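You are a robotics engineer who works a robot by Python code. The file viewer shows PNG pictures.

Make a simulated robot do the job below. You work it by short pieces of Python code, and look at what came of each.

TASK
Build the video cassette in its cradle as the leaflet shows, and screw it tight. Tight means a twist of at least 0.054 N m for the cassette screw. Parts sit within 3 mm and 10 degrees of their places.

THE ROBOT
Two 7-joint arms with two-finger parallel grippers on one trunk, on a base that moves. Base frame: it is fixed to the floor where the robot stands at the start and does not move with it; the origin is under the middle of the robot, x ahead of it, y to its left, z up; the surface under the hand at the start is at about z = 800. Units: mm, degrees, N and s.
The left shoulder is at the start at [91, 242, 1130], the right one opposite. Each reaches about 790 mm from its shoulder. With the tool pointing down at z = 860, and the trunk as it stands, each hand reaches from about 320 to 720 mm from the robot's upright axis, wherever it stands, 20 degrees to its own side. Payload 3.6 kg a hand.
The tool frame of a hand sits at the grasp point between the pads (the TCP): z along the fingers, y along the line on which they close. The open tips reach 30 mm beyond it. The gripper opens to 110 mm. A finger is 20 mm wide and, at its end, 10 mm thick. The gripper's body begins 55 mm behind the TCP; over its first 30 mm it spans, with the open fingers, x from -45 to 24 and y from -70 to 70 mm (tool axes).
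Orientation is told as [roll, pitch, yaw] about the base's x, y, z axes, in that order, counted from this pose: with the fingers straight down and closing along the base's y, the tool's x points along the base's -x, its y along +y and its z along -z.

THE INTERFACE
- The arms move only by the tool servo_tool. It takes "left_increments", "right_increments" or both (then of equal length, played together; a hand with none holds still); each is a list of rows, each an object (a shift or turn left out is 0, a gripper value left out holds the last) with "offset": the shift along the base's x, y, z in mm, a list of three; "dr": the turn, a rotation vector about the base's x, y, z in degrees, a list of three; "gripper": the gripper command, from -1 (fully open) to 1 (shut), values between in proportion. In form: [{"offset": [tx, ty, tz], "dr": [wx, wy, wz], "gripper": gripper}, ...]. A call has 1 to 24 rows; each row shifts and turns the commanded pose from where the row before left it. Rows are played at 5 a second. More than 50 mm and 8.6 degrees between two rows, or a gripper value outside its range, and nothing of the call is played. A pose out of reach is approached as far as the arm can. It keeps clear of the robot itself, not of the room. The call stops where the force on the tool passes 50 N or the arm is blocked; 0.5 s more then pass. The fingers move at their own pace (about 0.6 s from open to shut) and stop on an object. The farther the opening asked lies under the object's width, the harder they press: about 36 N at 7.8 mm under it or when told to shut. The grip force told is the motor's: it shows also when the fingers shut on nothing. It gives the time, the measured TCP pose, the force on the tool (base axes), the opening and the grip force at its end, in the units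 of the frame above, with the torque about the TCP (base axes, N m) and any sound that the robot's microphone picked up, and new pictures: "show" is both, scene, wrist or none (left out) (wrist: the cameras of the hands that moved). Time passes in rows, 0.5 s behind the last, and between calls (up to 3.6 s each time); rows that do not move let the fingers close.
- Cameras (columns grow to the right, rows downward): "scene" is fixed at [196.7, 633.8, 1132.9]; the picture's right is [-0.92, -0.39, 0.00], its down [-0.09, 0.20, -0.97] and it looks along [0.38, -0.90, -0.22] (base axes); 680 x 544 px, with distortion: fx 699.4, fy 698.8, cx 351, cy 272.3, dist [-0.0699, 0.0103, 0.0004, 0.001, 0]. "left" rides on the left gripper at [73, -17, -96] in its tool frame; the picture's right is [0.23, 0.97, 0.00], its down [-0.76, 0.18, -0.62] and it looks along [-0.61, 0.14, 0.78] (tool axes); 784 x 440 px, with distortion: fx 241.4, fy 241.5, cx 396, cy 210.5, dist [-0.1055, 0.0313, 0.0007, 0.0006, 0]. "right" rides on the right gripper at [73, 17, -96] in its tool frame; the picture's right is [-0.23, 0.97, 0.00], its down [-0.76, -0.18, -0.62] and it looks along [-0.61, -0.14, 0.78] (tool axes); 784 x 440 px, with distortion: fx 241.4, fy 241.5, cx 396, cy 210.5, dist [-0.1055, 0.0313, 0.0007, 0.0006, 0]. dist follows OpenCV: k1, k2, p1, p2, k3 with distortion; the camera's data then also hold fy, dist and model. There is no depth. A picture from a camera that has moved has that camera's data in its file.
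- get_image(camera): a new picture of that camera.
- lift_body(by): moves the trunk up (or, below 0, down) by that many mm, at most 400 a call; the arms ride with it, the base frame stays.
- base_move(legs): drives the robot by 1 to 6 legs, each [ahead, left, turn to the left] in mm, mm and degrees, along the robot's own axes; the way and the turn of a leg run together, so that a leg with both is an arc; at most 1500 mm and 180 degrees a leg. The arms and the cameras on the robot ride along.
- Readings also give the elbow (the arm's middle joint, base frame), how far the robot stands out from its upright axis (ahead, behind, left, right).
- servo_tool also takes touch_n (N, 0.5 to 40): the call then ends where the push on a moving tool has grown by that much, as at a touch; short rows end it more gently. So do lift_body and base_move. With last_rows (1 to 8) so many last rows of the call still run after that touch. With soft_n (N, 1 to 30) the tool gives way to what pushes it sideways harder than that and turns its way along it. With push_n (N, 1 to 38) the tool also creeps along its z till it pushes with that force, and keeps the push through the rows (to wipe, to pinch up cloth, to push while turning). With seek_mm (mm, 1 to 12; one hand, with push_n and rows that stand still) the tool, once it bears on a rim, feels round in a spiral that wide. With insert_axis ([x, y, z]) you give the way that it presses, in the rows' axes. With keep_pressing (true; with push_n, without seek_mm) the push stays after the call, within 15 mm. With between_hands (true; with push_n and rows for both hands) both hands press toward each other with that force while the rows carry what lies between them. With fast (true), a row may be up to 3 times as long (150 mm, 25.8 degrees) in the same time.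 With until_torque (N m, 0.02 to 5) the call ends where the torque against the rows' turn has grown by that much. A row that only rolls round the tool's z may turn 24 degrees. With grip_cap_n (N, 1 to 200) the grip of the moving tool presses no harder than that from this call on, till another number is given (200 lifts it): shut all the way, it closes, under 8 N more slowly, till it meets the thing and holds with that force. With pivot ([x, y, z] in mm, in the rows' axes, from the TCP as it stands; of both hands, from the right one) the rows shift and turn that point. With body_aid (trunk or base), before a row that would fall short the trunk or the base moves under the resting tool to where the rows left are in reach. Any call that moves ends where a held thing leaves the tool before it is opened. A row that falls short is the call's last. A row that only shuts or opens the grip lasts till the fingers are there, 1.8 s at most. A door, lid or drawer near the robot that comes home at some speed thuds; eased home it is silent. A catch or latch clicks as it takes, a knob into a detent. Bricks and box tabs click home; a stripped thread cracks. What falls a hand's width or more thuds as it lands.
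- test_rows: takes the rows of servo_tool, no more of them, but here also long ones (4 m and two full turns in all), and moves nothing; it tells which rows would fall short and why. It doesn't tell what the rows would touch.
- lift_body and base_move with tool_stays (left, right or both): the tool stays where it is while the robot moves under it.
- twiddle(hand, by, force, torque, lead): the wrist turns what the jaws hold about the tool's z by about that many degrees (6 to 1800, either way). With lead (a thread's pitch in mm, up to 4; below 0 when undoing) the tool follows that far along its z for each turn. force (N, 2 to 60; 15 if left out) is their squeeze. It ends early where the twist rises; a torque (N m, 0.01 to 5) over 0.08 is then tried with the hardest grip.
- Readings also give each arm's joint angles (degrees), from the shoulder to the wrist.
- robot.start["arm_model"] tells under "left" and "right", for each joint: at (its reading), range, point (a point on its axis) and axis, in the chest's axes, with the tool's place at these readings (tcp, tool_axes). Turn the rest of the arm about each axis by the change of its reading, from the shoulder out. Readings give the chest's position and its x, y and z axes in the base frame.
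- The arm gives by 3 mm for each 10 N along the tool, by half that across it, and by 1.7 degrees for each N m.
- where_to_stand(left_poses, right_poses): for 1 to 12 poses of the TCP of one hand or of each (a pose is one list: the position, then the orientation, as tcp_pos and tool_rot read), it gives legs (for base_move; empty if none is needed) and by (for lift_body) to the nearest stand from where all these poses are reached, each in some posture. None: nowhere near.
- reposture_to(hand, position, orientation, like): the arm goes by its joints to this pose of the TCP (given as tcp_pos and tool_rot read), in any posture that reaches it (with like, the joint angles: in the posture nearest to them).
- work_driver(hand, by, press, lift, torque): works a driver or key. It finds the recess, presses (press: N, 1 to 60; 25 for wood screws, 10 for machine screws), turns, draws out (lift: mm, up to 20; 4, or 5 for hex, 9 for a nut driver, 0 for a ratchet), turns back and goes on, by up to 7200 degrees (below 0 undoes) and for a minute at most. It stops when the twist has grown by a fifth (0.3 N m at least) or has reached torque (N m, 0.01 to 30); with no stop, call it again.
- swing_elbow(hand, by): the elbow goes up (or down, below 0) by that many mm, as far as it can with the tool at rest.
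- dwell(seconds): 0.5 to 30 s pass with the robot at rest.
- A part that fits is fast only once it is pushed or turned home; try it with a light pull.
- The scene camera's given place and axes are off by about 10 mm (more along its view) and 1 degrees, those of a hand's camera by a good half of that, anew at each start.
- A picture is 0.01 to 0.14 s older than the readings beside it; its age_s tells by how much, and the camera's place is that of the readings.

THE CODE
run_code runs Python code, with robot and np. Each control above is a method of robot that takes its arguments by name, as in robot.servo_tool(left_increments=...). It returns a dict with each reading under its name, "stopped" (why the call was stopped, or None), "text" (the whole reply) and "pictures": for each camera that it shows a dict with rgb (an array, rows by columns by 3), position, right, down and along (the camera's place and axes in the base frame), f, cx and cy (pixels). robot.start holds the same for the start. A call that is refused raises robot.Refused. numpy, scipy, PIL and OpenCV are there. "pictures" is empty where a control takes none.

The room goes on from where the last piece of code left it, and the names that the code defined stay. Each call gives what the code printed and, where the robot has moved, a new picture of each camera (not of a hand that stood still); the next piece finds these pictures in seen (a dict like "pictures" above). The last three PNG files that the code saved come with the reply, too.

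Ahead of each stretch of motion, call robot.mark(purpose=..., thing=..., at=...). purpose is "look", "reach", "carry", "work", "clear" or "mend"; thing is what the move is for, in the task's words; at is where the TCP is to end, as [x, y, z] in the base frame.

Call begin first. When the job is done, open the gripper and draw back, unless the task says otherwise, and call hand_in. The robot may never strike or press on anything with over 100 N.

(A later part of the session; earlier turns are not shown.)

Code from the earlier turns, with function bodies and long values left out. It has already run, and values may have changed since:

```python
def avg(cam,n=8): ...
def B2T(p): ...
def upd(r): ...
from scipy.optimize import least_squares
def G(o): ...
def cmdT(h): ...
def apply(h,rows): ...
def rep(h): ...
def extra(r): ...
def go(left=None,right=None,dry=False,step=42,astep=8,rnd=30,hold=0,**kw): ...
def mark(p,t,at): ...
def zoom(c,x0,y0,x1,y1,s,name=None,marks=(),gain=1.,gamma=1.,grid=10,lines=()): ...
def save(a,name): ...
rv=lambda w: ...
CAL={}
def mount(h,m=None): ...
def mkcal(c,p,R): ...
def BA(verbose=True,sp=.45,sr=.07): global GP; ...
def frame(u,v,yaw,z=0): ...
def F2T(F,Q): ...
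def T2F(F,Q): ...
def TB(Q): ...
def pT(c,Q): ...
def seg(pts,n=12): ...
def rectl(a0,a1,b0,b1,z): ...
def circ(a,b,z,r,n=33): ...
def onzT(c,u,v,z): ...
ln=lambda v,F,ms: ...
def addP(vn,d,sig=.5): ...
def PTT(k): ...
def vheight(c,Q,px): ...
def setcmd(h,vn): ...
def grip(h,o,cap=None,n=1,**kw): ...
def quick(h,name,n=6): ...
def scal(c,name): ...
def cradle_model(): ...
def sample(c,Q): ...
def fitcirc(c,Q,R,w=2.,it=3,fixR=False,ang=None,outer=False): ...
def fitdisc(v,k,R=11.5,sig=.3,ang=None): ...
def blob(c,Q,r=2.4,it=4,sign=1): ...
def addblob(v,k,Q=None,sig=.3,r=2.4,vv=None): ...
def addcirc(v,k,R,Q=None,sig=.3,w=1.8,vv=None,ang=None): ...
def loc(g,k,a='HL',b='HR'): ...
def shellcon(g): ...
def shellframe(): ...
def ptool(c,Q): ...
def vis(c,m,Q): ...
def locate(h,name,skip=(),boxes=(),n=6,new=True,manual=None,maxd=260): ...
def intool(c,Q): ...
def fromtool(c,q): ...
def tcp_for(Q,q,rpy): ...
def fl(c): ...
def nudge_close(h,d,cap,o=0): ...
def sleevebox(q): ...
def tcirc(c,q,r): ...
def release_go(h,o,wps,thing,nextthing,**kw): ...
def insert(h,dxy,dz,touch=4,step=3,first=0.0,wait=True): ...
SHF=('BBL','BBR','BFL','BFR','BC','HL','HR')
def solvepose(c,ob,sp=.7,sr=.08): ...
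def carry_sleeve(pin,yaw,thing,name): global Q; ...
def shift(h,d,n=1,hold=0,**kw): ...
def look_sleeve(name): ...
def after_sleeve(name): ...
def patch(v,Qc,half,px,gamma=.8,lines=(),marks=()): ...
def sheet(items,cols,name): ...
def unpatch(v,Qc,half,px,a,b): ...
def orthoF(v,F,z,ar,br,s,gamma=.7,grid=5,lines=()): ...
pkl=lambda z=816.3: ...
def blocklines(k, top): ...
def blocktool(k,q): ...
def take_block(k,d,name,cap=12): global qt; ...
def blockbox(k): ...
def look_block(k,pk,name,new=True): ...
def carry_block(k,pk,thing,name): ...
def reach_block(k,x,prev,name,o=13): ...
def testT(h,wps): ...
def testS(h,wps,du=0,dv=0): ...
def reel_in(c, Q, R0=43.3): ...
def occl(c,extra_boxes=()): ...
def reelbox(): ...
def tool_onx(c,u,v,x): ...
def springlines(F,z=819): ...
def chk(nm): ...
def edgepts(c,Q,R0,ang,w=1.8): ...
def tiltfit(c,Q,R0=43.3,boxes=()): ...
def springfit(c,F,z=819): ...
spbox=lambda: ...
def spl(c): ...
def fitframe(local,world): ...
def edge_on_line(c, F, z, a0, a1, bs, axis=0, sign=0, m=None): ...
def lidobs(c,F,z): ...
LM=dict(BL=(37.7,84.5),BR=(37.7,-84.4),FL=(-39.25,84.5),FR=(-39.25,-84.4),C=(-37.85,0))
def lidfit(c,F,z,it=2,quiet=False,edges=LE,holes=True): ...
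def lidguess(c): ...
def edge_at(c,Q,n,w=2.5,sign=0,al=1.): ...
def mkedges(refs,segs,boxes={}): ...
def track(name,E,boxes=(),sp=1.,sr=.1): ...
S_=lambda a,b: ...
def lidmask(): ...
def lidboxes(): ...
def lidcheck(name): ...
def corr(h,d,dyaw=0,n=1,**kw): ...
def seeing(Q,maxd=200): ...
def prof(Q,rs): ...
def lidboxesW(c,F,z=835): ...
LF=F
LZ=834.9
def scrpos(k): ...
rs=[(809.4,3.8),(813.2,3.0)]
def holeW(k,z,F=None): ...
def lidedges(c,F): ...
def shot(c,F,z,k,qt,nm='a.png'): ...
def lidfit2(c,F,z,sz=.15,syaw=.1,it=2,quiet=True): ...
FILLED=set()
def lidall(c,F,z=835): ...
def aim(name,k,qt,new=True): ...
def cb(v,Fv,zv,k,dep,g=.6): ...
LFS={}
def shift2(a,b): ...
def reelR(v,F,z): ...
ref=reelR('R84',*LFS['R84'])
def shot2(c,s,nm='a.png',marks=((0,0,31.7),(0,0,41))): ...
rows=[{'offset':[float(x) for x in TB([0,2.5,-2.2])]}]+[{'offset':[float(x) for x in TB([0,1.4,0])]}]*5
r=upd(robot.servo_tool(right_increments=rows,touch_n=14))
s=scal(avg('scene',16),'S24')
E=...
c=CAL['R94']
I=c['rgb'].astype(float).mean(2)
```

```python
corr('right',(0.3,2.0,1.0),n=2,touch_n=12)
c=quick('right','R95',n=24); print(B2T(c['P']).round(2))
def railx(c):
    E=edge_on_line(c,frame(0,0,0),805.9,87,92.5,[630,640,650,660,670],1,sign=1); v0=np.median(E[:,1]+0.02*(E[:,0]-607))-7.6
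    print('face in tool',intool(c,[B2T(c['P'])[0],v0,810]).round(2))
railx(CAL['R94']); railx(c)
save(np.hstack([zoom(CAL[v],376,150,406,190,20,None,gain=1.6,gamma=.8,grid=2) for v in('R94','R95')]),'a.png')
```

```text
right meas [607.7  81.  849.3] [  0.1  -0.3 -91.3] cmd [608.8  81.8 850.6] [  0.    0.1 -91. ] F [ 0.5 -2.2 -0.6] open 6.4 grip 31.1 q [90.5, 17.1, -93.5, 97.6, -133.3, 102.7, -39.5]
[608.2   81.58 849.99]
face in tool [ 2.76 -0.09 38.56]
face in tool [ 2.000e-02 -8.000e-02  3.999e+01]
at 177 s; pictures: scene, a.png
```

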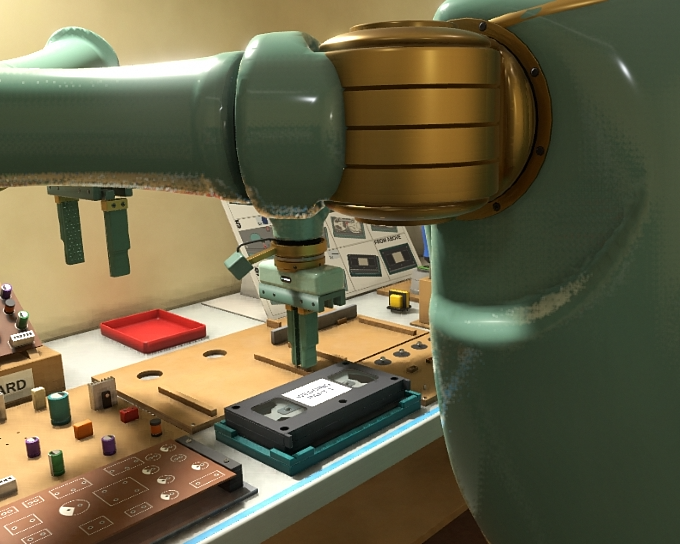

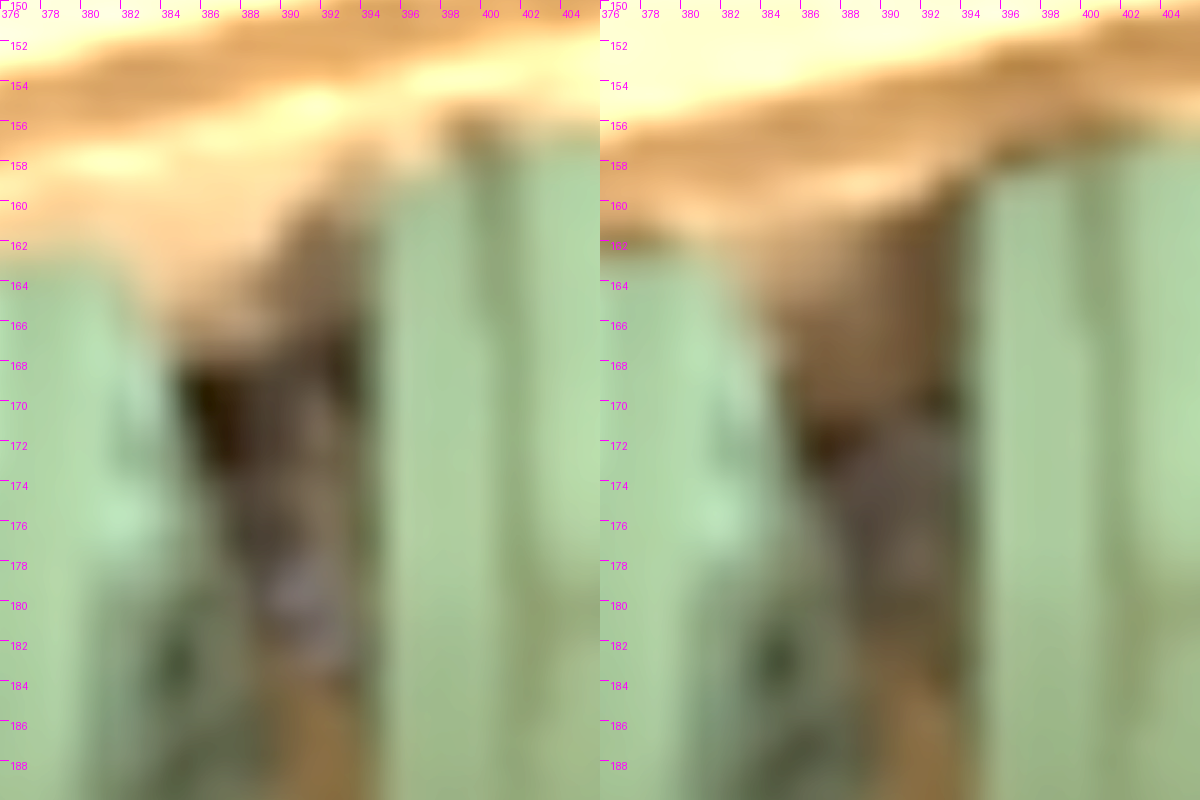

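```python
setcmd('right','R95')
qt=np.array([-1.4,-0.2,41.5])
P=tcp_for(holeW('BR',840),qt,(0,0,-91)); mark('mend','screw',(P[0],P[1],869))
p0=cmdT('right')[0]
go(right=[((p0[0],p0[1]-3,p0[2]+4),(0,0,-91),None),((p0[0],p0[1]-3,886),None,None),((P[0],P[1],886),None,None),(P,None,None)],step=20,rnd=14)
c,F,z,d=aim('R96','BR',qt)
s=scal(avg('scene',24),'S25'); shot2(c,s,marks=((-1.4,-.2,31.7),(-1.4,-.2,41.5)))
print(ptool(c,[qt,qt+[1.5,0,0],[-1.4,-.2,29]]).round(1))
```

```text
>> right joints allow a turn about the tool's z of: [220.0, -160.0]
right meas [538.9  80.1 881.9] [ -0.1   0.3 -91.3] cmd [538.3  79.6 881.5] [  0.   0. -91.] F [ 1.4  0.  -0.3] open 6.4 grip 31.2 q [91.5, 19.8, -91.4, 114.3, -134.9, 108.3, -28.9]
R96 pose [539.19  80.24 882.14] [ -0.16   0.42 -91.18] vs reading [-0.05 -0.03  0.  ] [-0.  0. -0.] n 12 res 0.14
lid [501.58 164.1   -1.24 834.93] n 28 res 0.06
    BR tip to hole [-1.4  -0.25] tip over lid top 5.7
[[392.4 167.7]
 [391.9 165.8]
 [392.4 177.8]]
at 179 s; pictures: scene, right, a.png
```

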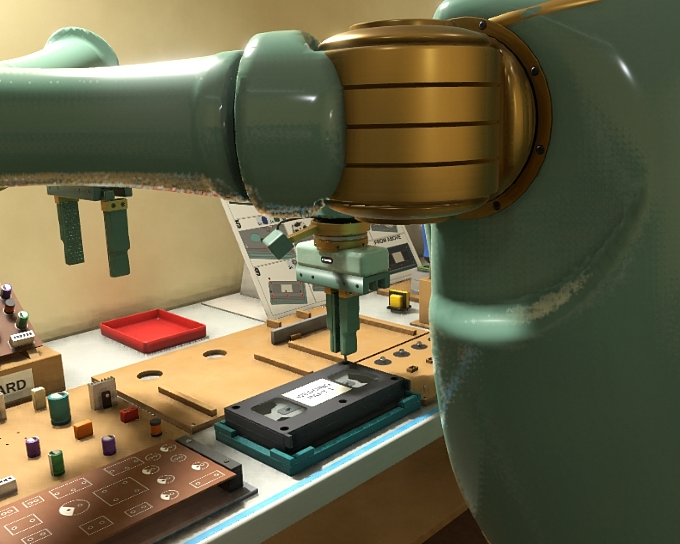

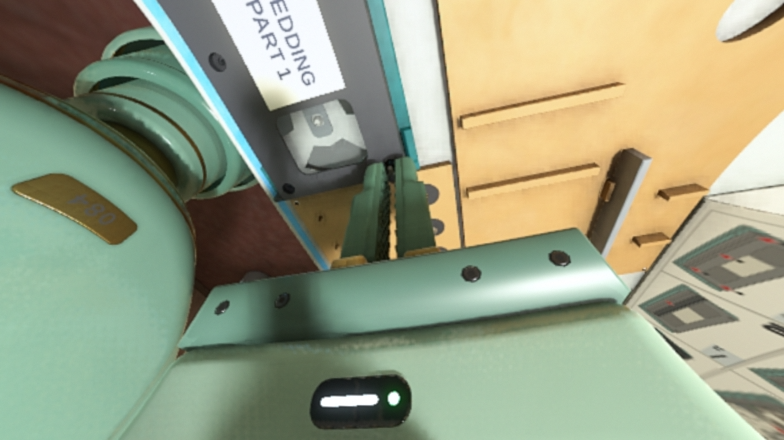

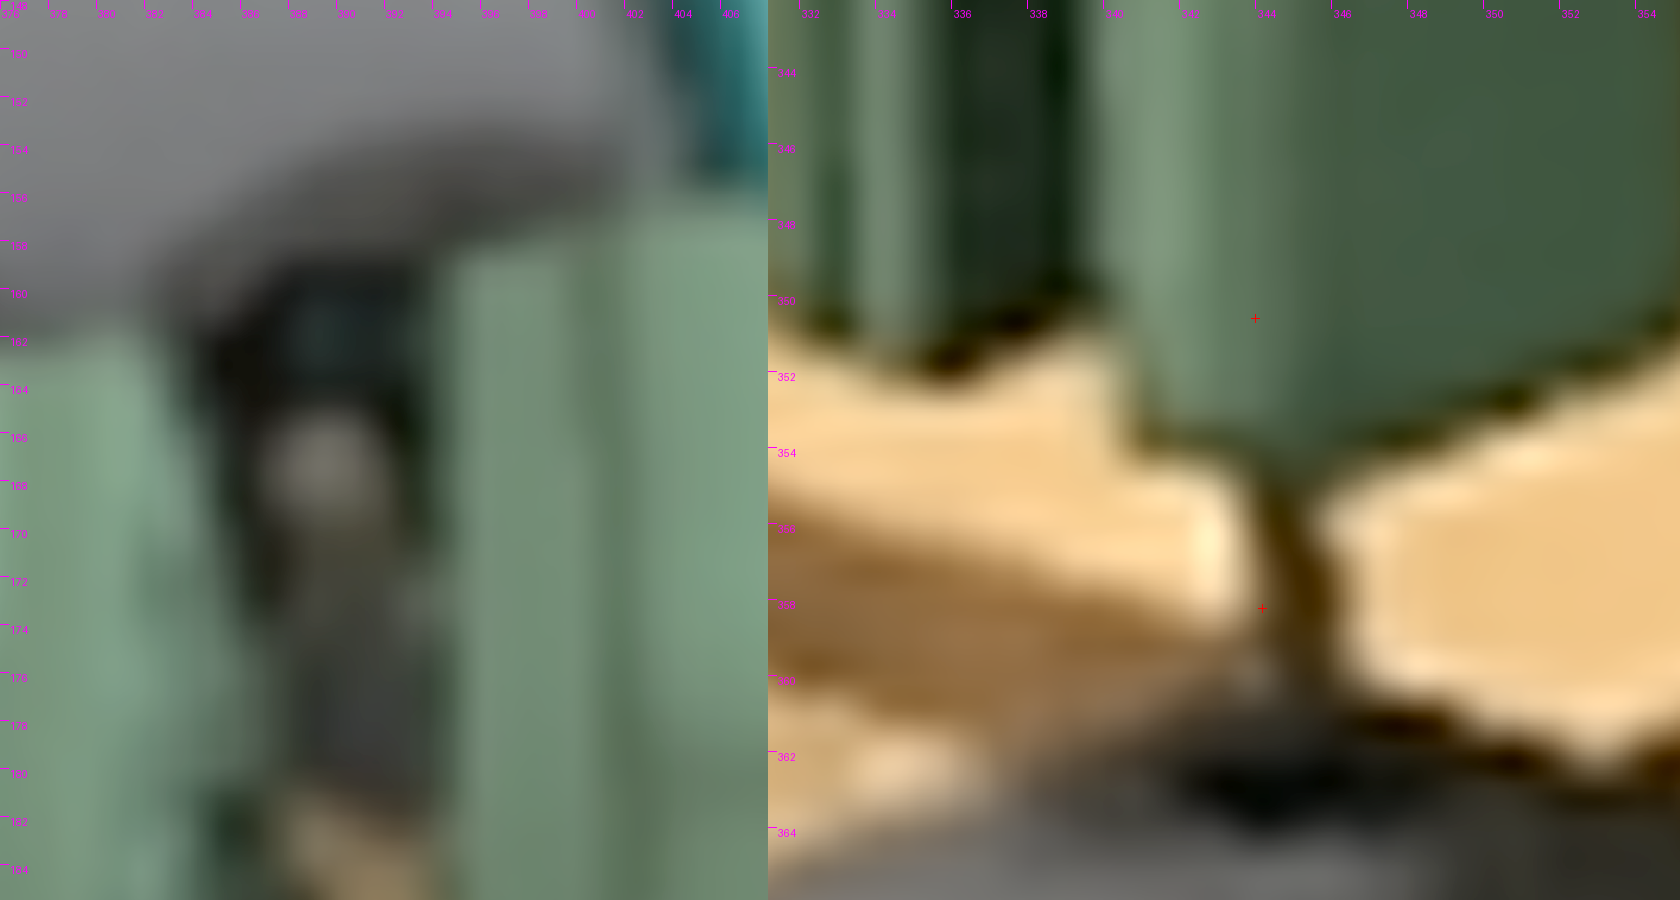

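```python
def tipfrom(col,row,z):
    s=least_squares(lambda x:ptool(CAL['R96'],[[x[0]+1.45,x[1]+.35,z]])[0]-[col,row],[0,0]); return np.r_[s.x,z]
for zz in(41.5,42.5,43.5): 
    q=tipfrom(389.4,165.0,zz); print(q.round(2),pT(CAL['S25'],fromtool(CAL['R96'],q)).round(2))
print('first grip',tipfrom(390.3,157.5,41.5).round(2),tipfrom(390.3,157.5,42.5).round(2))
for v in('R92','R96'):
    LFS[v]=lidfit2(CAL[v],LF,LZ,sz=.2); s_,cc=shift2(ref,reelR(v,*LFS[v])); print(v,LFS[v],'reel vs lid (u,v)',(-s_[::-1]/10).round(2),round(cc,3))
s=CAL['S25']; I=s['rgb'].astype(int); print(np.arange(340,350)); 
for r_ in range(353,365): print(r_,I[r_,340:350,0],I[r_,340:350,2])
F9,z9=LFS['R92']; a,b=LM['BR']
save(np.hstack([orthoF('R92',F9,z9-dd,(a-7,a+7),(b-7,b+7),36,gamma=.6,grid=1,lines=[circ(a,b,0,rr)]) for dd,rr in((0,4.5),(3.5,2),(5.9,1.7))]),'a.png')
```

```text
[-0.43 -1.95 41.5 ] [[344.68 358.75]]
[-0.95 -2.1  42.5 ] [[345.08 359.44]]
[-1.47 -2.25 43.5 ] [[345.48 360.13]]
first grip [ 4.57 -0.05 41.5 ] [ 4.09 -0.18 42.5 ]
R92 ((array([501.57074129, 163.90396409,   0.        ]), np.float64(-1.1666298029019526)), np.float64(834.9862855775453)) reel vs lid (u,v) [-0.28 -0.43] 0.984
R96 ((array([501.58174082, 164.09577354,   0.        ]), np.float64(-1.2352380463458865)), np.float64(834.9314808278809)) reel vs lid (u,v) [-0.28 -0.23] 0.991
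[340 341 342 343 344 345 346 347 348 349]
353 [193  97  92  78  68  50  43  42  43  43] [116  54  72  68  63  47  39  35  30  21]
354 [215 114  88  64  49  48  44  48  56 103] [118  44  40  32  31  36  28  20  14  45]
355 [239 237 229 175  64  45  82 151 211 244] [126 136 144 112  26  17  42  89 130 149]
356 [248 250 251 254  92  51 158 237 237 234] [130 134 142 167  34   6  98 150 130 118]
357 [244 254 255 255 122  47 107 222 234 233] [135 141 145 167  57   0  41 128 122 114]
358 [153 177 209 223 122  52  82 210 235 234] [ 59  80 112 139  60   4  20 119 124 116]
359 [119 120 130 129  85  49  85 211 238 233] [ 38  39  53  62  35   8  32 131 136 122]
360 [122 120 110  90  90  45  61 148 224 233] [ 52  55  54  43  56  17  23  90 146 142]
361 [111  96  67  53  46  35  31  33  45  80] [58 52 33 29 29 21 12  3  2 23]
362 [68 51 36 27 24 20 14 21 23 29] [37 28 21 18 18 16  8 11  7  4]
363 [53 48 23  5  2  3  4 10 12 24] [39 38 17  2  1  3  2  7  7 14]
364 [54 52 48 40 19 25 34 26 33 35] [47 46 44 38 18 24 33 25 29 29]
at 179 s; pictures: a.png
```

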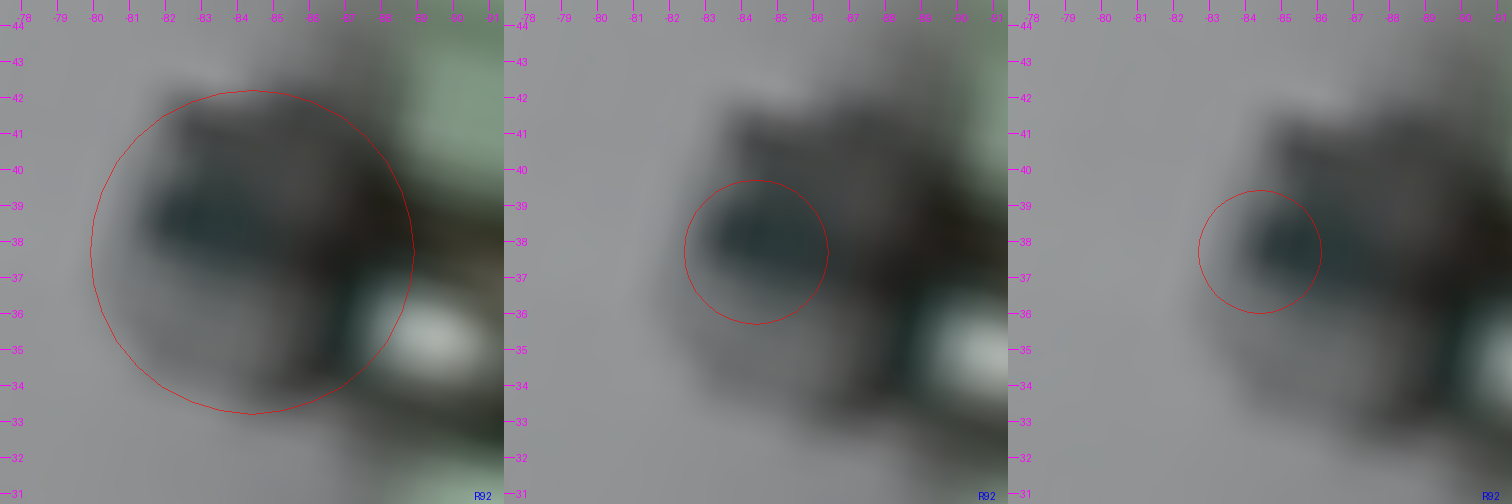

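```python
qt=np.array([-1.2,-2.15,42.8]); off=np.array([-0.25,-0.3])
c,F,z,d=aim('R96','BR',qt,new=False); e=d[:2]+off
corr('right',(e[0]*.8,e[1]*.8,d[2]-2.0),n=2,touch_n=2)
c,F,z,d=aim('R97','BR',qt); print('to boss',(d[:2]+[.04,-.35]).round(2))
```

```text
R96 pose [539.19  80.25 882.14] [ -0.16   0.42 -91.18] vs reading [-0.05 -0.03  0.  ] [-0.  0. -0.] n 12 res 0.14
lid [501.58 164.1   -1.24 834.93] n 28 res 0.06
    BR tip to hole [ 0.54 -0.5 ] tip over lid top 4.41
right meas [538.8  79.8 875.2] [ -0.2   0.3 -91.3] cmd [539.4  79.6 875.7] [ -0.2   0.4 -91.2] F [ 0.5 -0.5 -1. ] open 6.4 grip 30.9 q [90.9, 19.7, -91.8, 113.9, -135.3, 107.6, -28.8]
R97 pose [539.49  80.46 875.47] [ -0.19   0.37 -91.18] vs reading [ 0.44  0.51 -0.09] [ 0.01 -0.01  0.01] n 11 res 0.17
lid [501.81 163.9   -1.23 834.7 ] n 28 res 0.06
    BR tip to hole [ 0.52 -0.88] tip over lid top -2.02
to boss [ 0.56 -1.23]
at 179 s; pictures: scene, right
```

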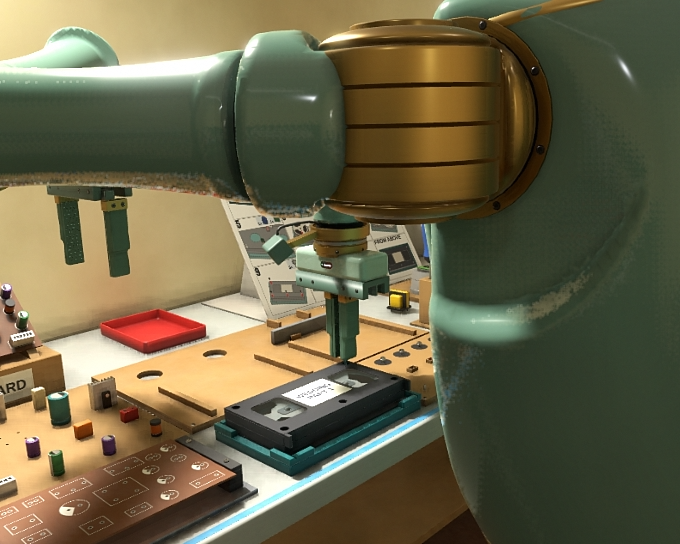

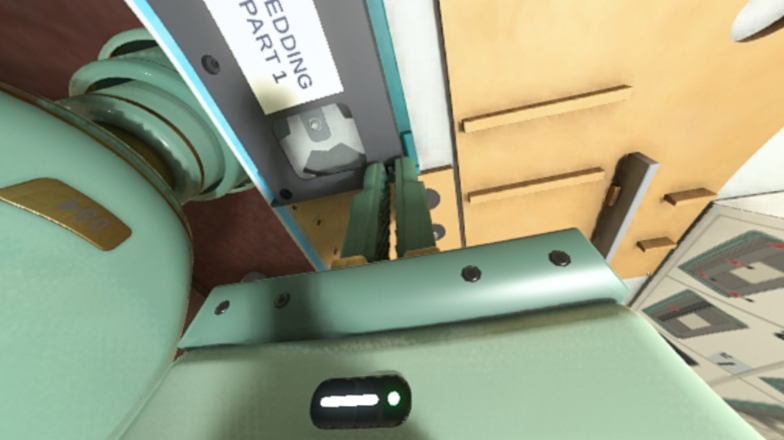

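```python
corr('right',(0.25,-0.9,-0.8),n=1)
c,F,z,d=aim('R98','BR',qt); print('to boss',(d[:2]+[.04,-.35]).round(2))
```

```text
right meas [539.4  79.1 875.4] [ -0.2   0.3 -91.3] cmd [539.7  79.6 874.7] [ -0.2   0.4 -91.2] F [ 0.  -0.1  0. ] open 6.4 grip 31.9 q [90.8, 19.9, -91.9, 114.0, -135.4, 107.6, -28.8]
R98 pose [539.38  79.96 875.36] [ -0.22   0.4  -91.19] vs reading [-0.    0.45 -0.12] [0.01 0.   0.02] n 11 res 0.09
lid [501.78 164.01  -1.18 834.94] n 28 res 0.05
    BR tip to hole [ 0.69 -0.24] tip over lid top -2.38
to boss [ 0.73 -0.59]
at 180 s; pictures: scene
```

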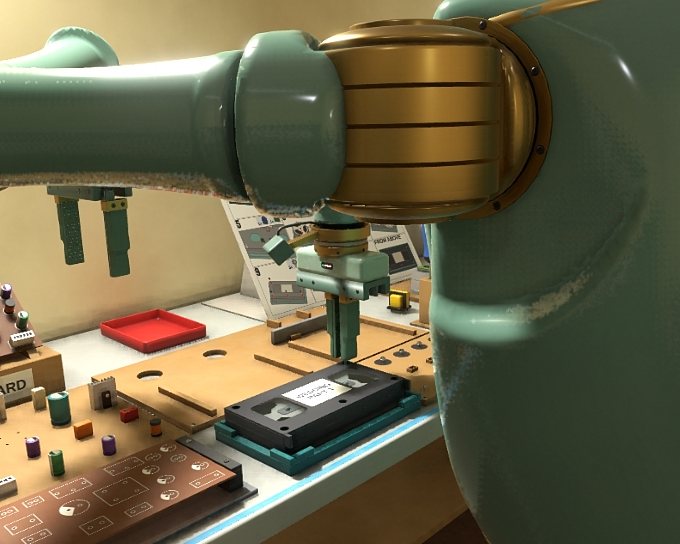

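```python
mark('mend','screw',(539.8,79.5,870))
r=shift('right',(0.35,-0.35,-0.8),n=1,hold=5,push_n=2); extra(r)
c,F,z,d=aim('R99','BR',qt); print('to boss',(d[:2]+[.04,-.35]).round(2))
```

```text
right meas [540.6  81.  869.5] [ -0.2   0.3 -91.2] cmd [539.7  79.6 874.6] [ -0.2   0.4 -91.2] F [-0.8  0.2 -0.3] open 6.4 grip 31.7 q [90.4, 19.9, -92.3, 113.7, -135.7, 107.1, -28.9]
  >> right joints allow a turn about the tool's z of: [220.0, -160.0]
R99 pose [540.36  79.08 869.6 ] [ -0.18   0.33 -91.16] vs reading [ 0.18 -0.16  0.06] [-0.   -0.01 -0.01] n 11 res 0.11
lid [502.34 163.67  -1.2  834.53] n 26 res 0.07
    BR tip to hole [0.2  0.32] tip over lid top -7.73
to boss [ 0.24 -0.03]
at 182 s; pictures: scene, right
```

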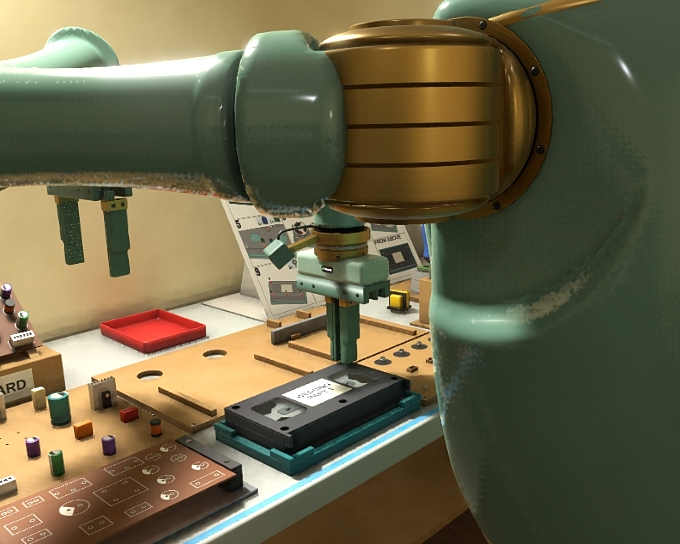

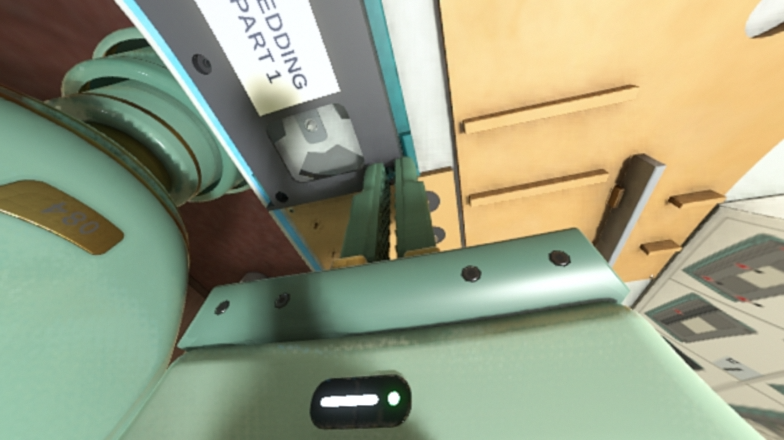

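```python
r=shift('right',(0,0,0),n=1,hold=4,push_n=3); extra(r)
c,F,z,d=aim('R100','BR',qt); print('to boss',(d[:2]+[.04,-.35]).round(2))
s=scal(avg('scene',16),'S26'); shot2(c,s,marks=((-1.4,-.2,31.7),))
```

```text
right meas [538.3  78.6 866.4] [ -0.2   0.3 -91.2] cmd [540.4  79.1 869.6] [ -0.2   0.3 -91.2] F [-3.7  0.5  2. ] open 5.3 grip 28.6 q [90.0, 20.0, -92.6, 113.7, -136.1, 106.7, -28.6]
  >> right joints allow a turn about the tool's z of: [220.0, -160.0]
R100 pose [538.85  79.03 867.05] [ -0.26   0.38 -91.1 ] vs reading [ 0.23  0.71 -0.16] [0.01 0.   0.03] n 11 res 0.09
lid [502.36 163.06  -1.01 834.78] n 25 res 0.08
    BR tip to hole [ 2.08 -0.15] tip over lid top -10.52
to boss [ 2.12 -0.5 ]
at 183 s; pictures: scene, right, a.png
```

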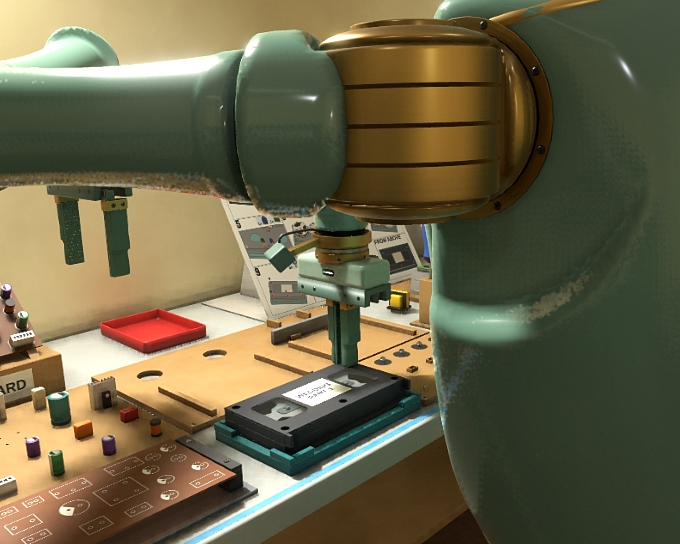

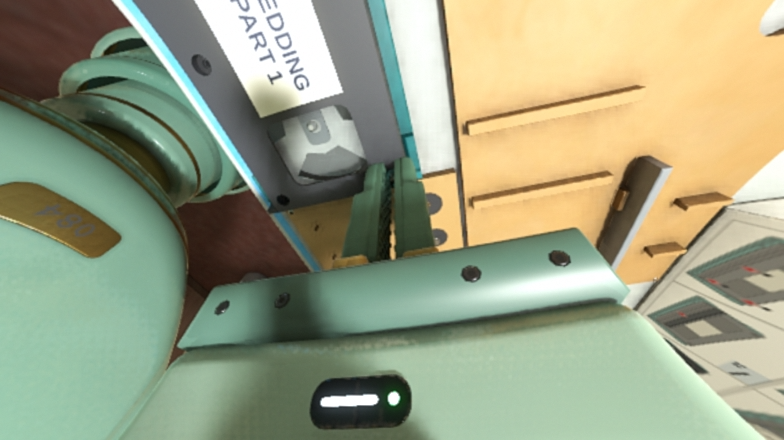

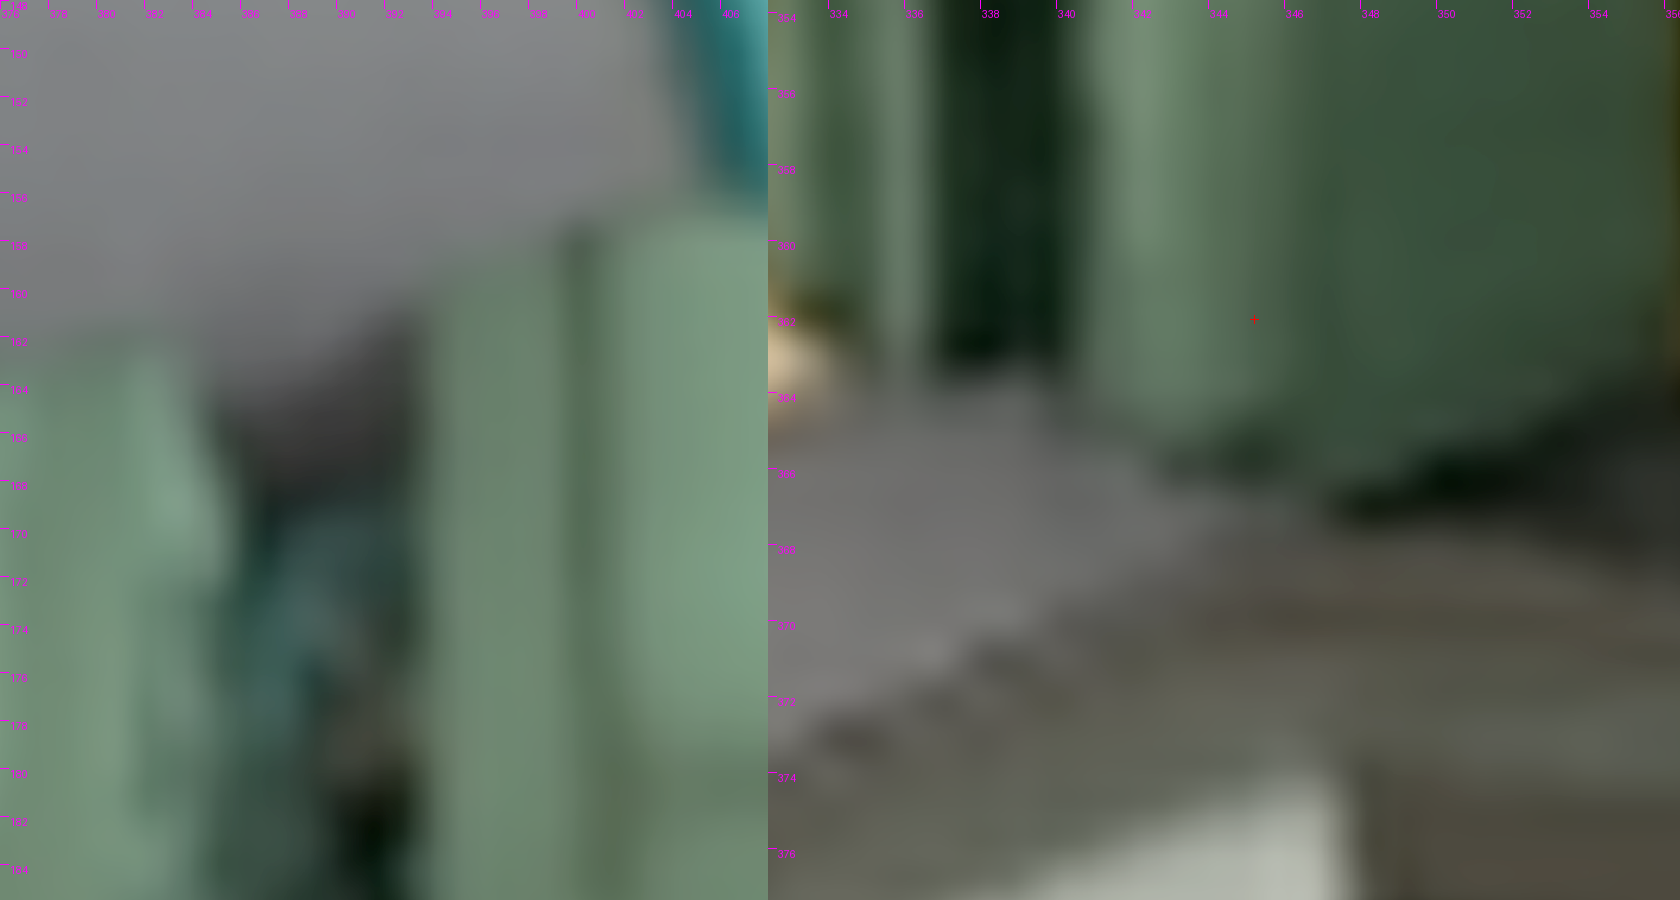

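```python
mark('clear','screw',(539,79,880))
rows=[{'offset':[float(x) for x in TB([-1.0,0,0])],'gripper':G(18)},{}]
r=upd(robot.servo_tool(right_increments=rows,grip_cap_n=200)); apply('right',rows); rep('right')
c,F,z,d=aim('R101','BR',qt)
H=holeW('BR',z,F); print(intool(c,H).round(2))
s=scal(avg('scene',16),'S27')
a=zoom(c,374,155,410,193,24,None,gamma=.55,grid=2,lines=[pT(c,circ(*H,4.5))]); b=zoom(s,334,350,358,374,38,None,gamma=.55,grid=2)
save(np.hstack([a[:900],b[:900]]),'a.png')
```

```text
right meas [538.7  79.5 867.7] [ -0.2   0.3 -91.2] cmd [537.9  79.  867.1] [ -0.3   0.4 -91.1] F [-1.2  0.  -0.5] open 18.2 grip 0.0 q [90.2, 19.8, -92.6, 113.6, -136.0, 106.9, -28.7]
R101 pose [539.44  79.16 867.35] [ -0.17   0.26 -91.14] vs reading [0.66 0.21 0.02] [ 0.   -0.01  0.  ] n 11 res 0.08
lid [502.16 163.26  -1.01 834.76] n 26 res 0.08
    BR tip to hole [1.22 0.02] tip over lid top -10.21
[-1.11 -0.96 32.59]
at 184 s; pictures: scene, right, a.png
```

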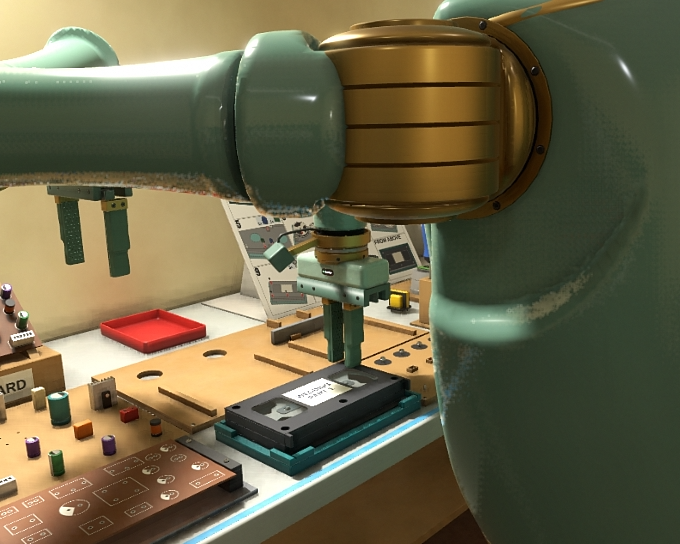

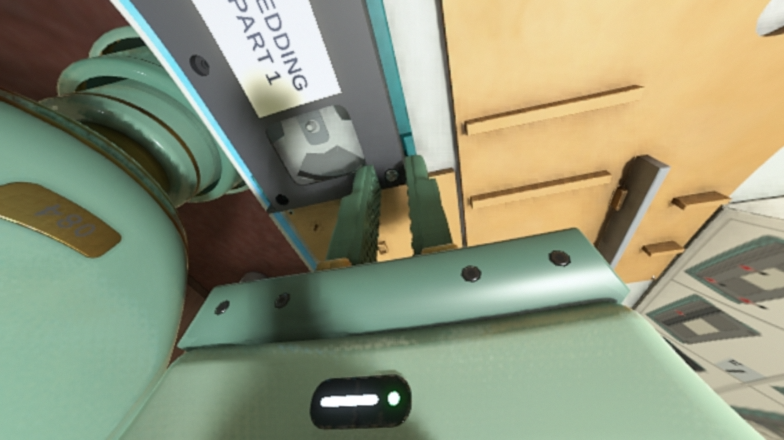

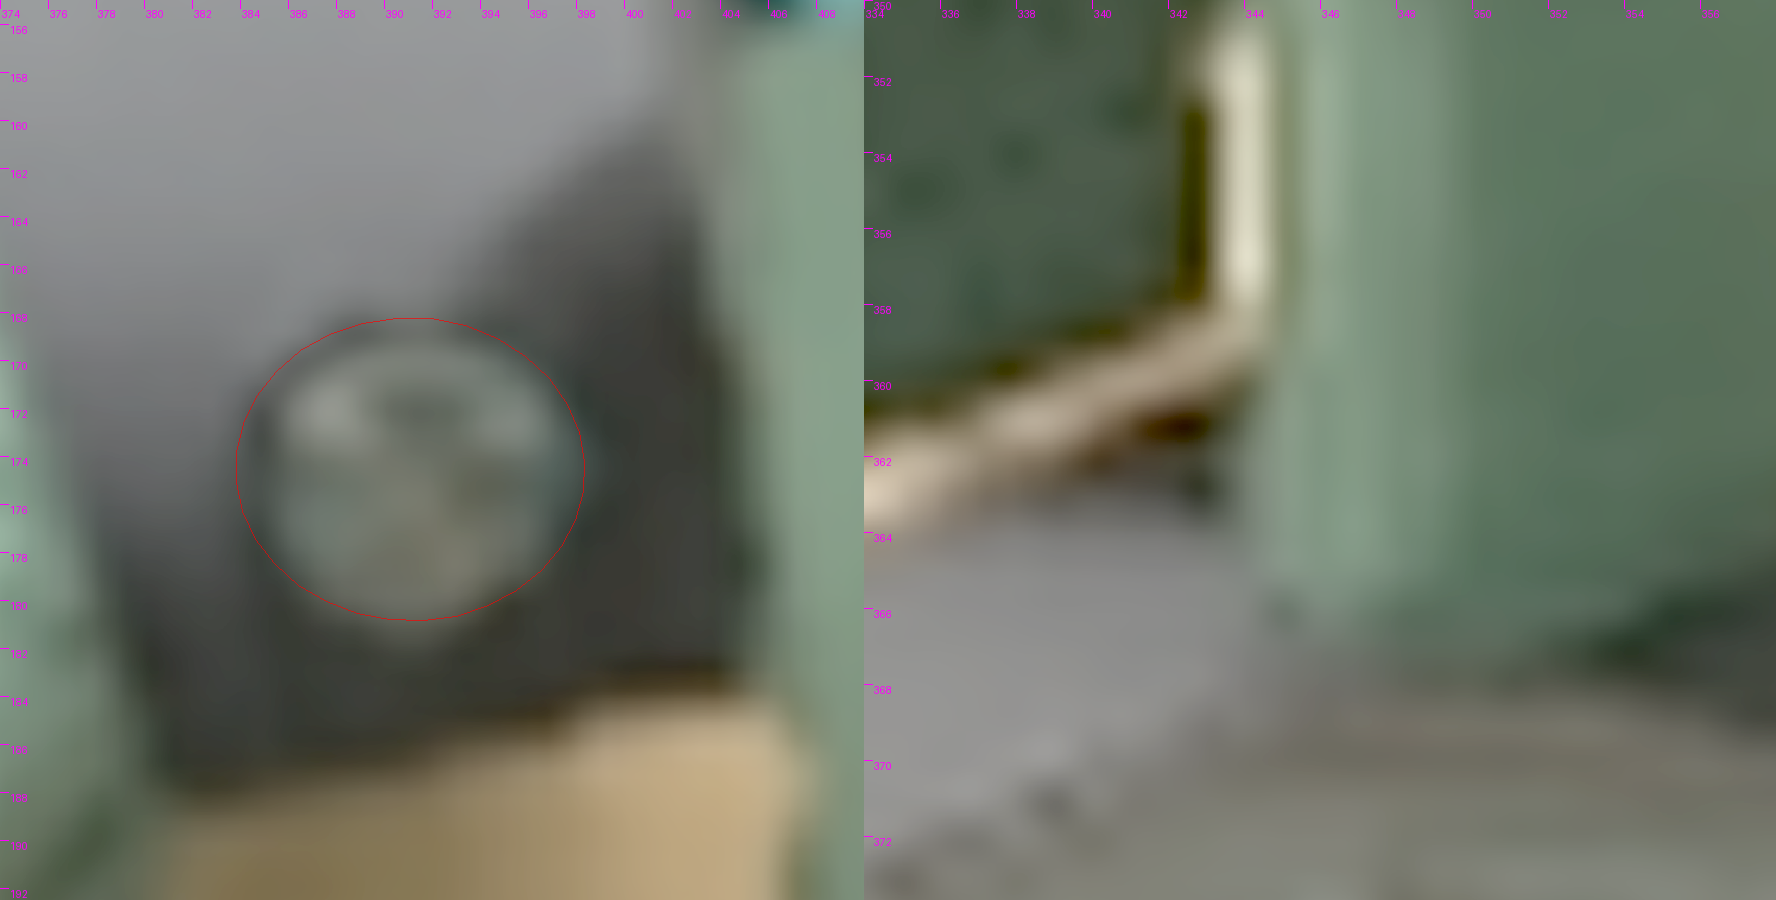

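```python
FILLED.add('BR'); LF=frame(502.16,163.3,-1.05)
def to_screw(k,nm):
    P=scrpos(k); mark('reach','screw',(P[0],P[1],841)); p0=cmdT('right')[0]
    go(right=[((p0[0],p0[1],882),None,18),((P[0],P[1],880),(0,0,-91),18),((P[0],P[1],849),(0,0,-91),18)],step=28,rnd=16)
    return look_screw(k,nm)
def look_screw(k,nm):
    c=locate('right',nm,skip=SHF,n=8); q=intool(c,PTT(k)+[0,0,7]); print(k,'head top in tool',q.round(2))
    zoom(c,360,130,430,200,8,'a.png',gamma=.7,lines=[pT(c,l) for l in prof(PTT(k),rs)]); return q
q=to_screw('d2','R102')
```

```text
>> right joints allow a turn about the tool's z of: [230.0, -150.0]
right meas [552.6 -16.2 848.4] [ -0.2  -0.1 -91. ] cmd [553.9 -16.4 849. ] [  0.   0. -91.] F [-0.1 -0.4  0.4] open 18.2 grip 0.0 q [89.5, 37.3, -95.3, 120.2, -135.9, 101.4, -36.4]
R102 pose [552.62 -17.19 848.32] [-7.000e-02 -4.000e-02 -9.101e+01] vs reading [ 0.38 -0.02  0.01] sd [0.18 0.17 0.46] vs cmd [-1.24 -0.82 -0.68]
    {'d1': [0.0, -0.0], 'd2': [0.1, 0.0]}
d2 head top in tool [ 4.86  1.   35.4 ]
at 185 s; pictures: scene, right, a.png
```

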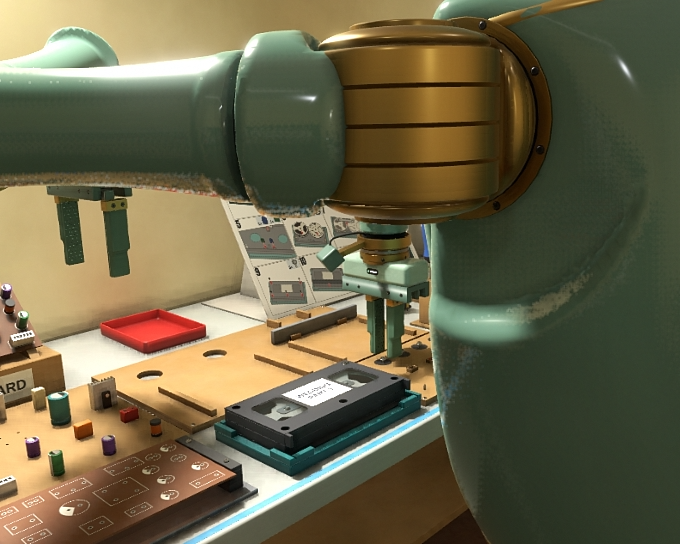

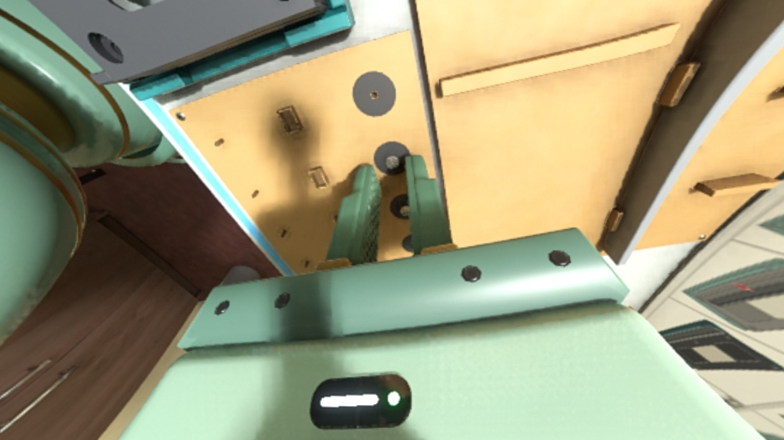

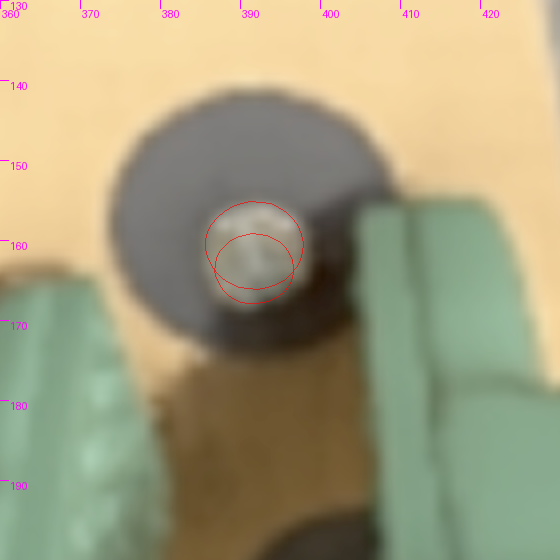

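```python
cnt=[103]
def nn(): cnt[0]+=1; return 'R%d'%cnt[0]
def pick(k,q):
    for i in range(4):
        dy=q[1]+.2; dz=28.2-q[2]; dx=q[0]-4.5
        if abs(dy)<.5 and -1.0<dz<1.0: break
        corr('right',(dy*.7,dx*.5 if abs(dx)>1 else 0,dz*.9),n=2 if abs(dz)>4 else 1); q=look_screw(k,nn())
    else: print('not centred'); return None
    grip('right',0,cap=200); print('gripped at',q.round(2)); return q
q=pick('d2',q)
c=quick('right',nn(),n=12); zoom(c,370,145,410,190,18,'b.png',gamma=.7,lines=[tcirc(c,[q[0],-.2,q[2]+3.6],3.8),tcirc(c,[q[0],-.2,q[2]-.2],3.)])
```

```text
right meas [553.8 -17.8 842.3] [ -0.1   0.  -91. ] cmd [553.5 -17.2 841.8] [ -0.1  -0.  -91. ] F [ 0.6 -0.9 -0.6] open 18.2 grip 0.0 q [88.9, 37.3, -95.6, 119.5, -136.3, 100.7, -36.5]
R104 pose [554.32 -17.76 842.2 ] [-4.000e-02  2.000e-02 -9.096e+01] vs reading [-0.31  0.53  0.03] sd [0.17 0.16 0.4 ] vs cmd [ 0.86 -0.57  0.36]
    {'d1': [-0.0, -0.1], 'd2': [-0.2, 0.2], 'd3': [0.2, -0.0]}
d2 head top in tool [ 5.37 -0.73 29.28]
right meas [554.8 -15.8 841.1] [  0.   -0.1 -91. ] cmd [554.  -17.8 841.2] [ -0.   0. -91.] F [-0.5  0.3  0.3] open 18.2 grip 0.1 q [88.8, 37.1, -95.7, 119.4, -136.5, 100.6, -36.3]
R105 pose [554.27 -16.82 840.93] [ 7.000e-02 -5.000e-02 -9.095e+01] vs reading [-0.44 -0.48 -0.  ] sd [0.17 0.17 0.41] vs cmd [ 0.32  0.94 -0.3 ]
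    {'d1': [-0.1, 0.1], 'd2': [-0.1, -0.2], 'd3': [0.4, -0.1]}
d2 head top in tool [ 4.47 -0.71 28.  ]
right meas [552.4 -16.1 841.4] [  0.   -0.1 -91. ] cmd [553.9 -16.8 841.1] [  0.1  -0.1 -91. ] F [ 0.5 -0.6  0.5] open 18.2 grip 0.1 q [88.8, 36.9, -95.7, 119.4, -136.5, 100.7, -36.3]
R106 pose [553.93 -16.16 841.34] [ 8.000e-02 -3.000e-02 -9.099e+01] vs reading [ 1.08 -0.   -0.11] sd [0.17 0.17 0.41] vs cmd [0.02 0.66 0.23]
    {'d1': [0.0, -0.0], 'd2': [0.0, 0.1], 'd3': [0.4, -0.3]}
d2 head top in tool [ 3.8  -0.37 28.42]
  >> right joints allow a turn about the tool's z of: [230.0, -150.0]
right meas [552.3 -16.5 841.2] [  0.   0. -91.] cmd [553.9 -16.2 841.3] [  0.1  -0.  -91. ] F [0.5 0.2 0.3] open 6.4 grip 35.7 q [88.8, 37.1, -95.7, 119.4, -136.5, 100.6, -36.3]
gripped at [ 3.8  -0.37 28.42]
at 188 s; pictures: scene, right, a.png, b.png
```

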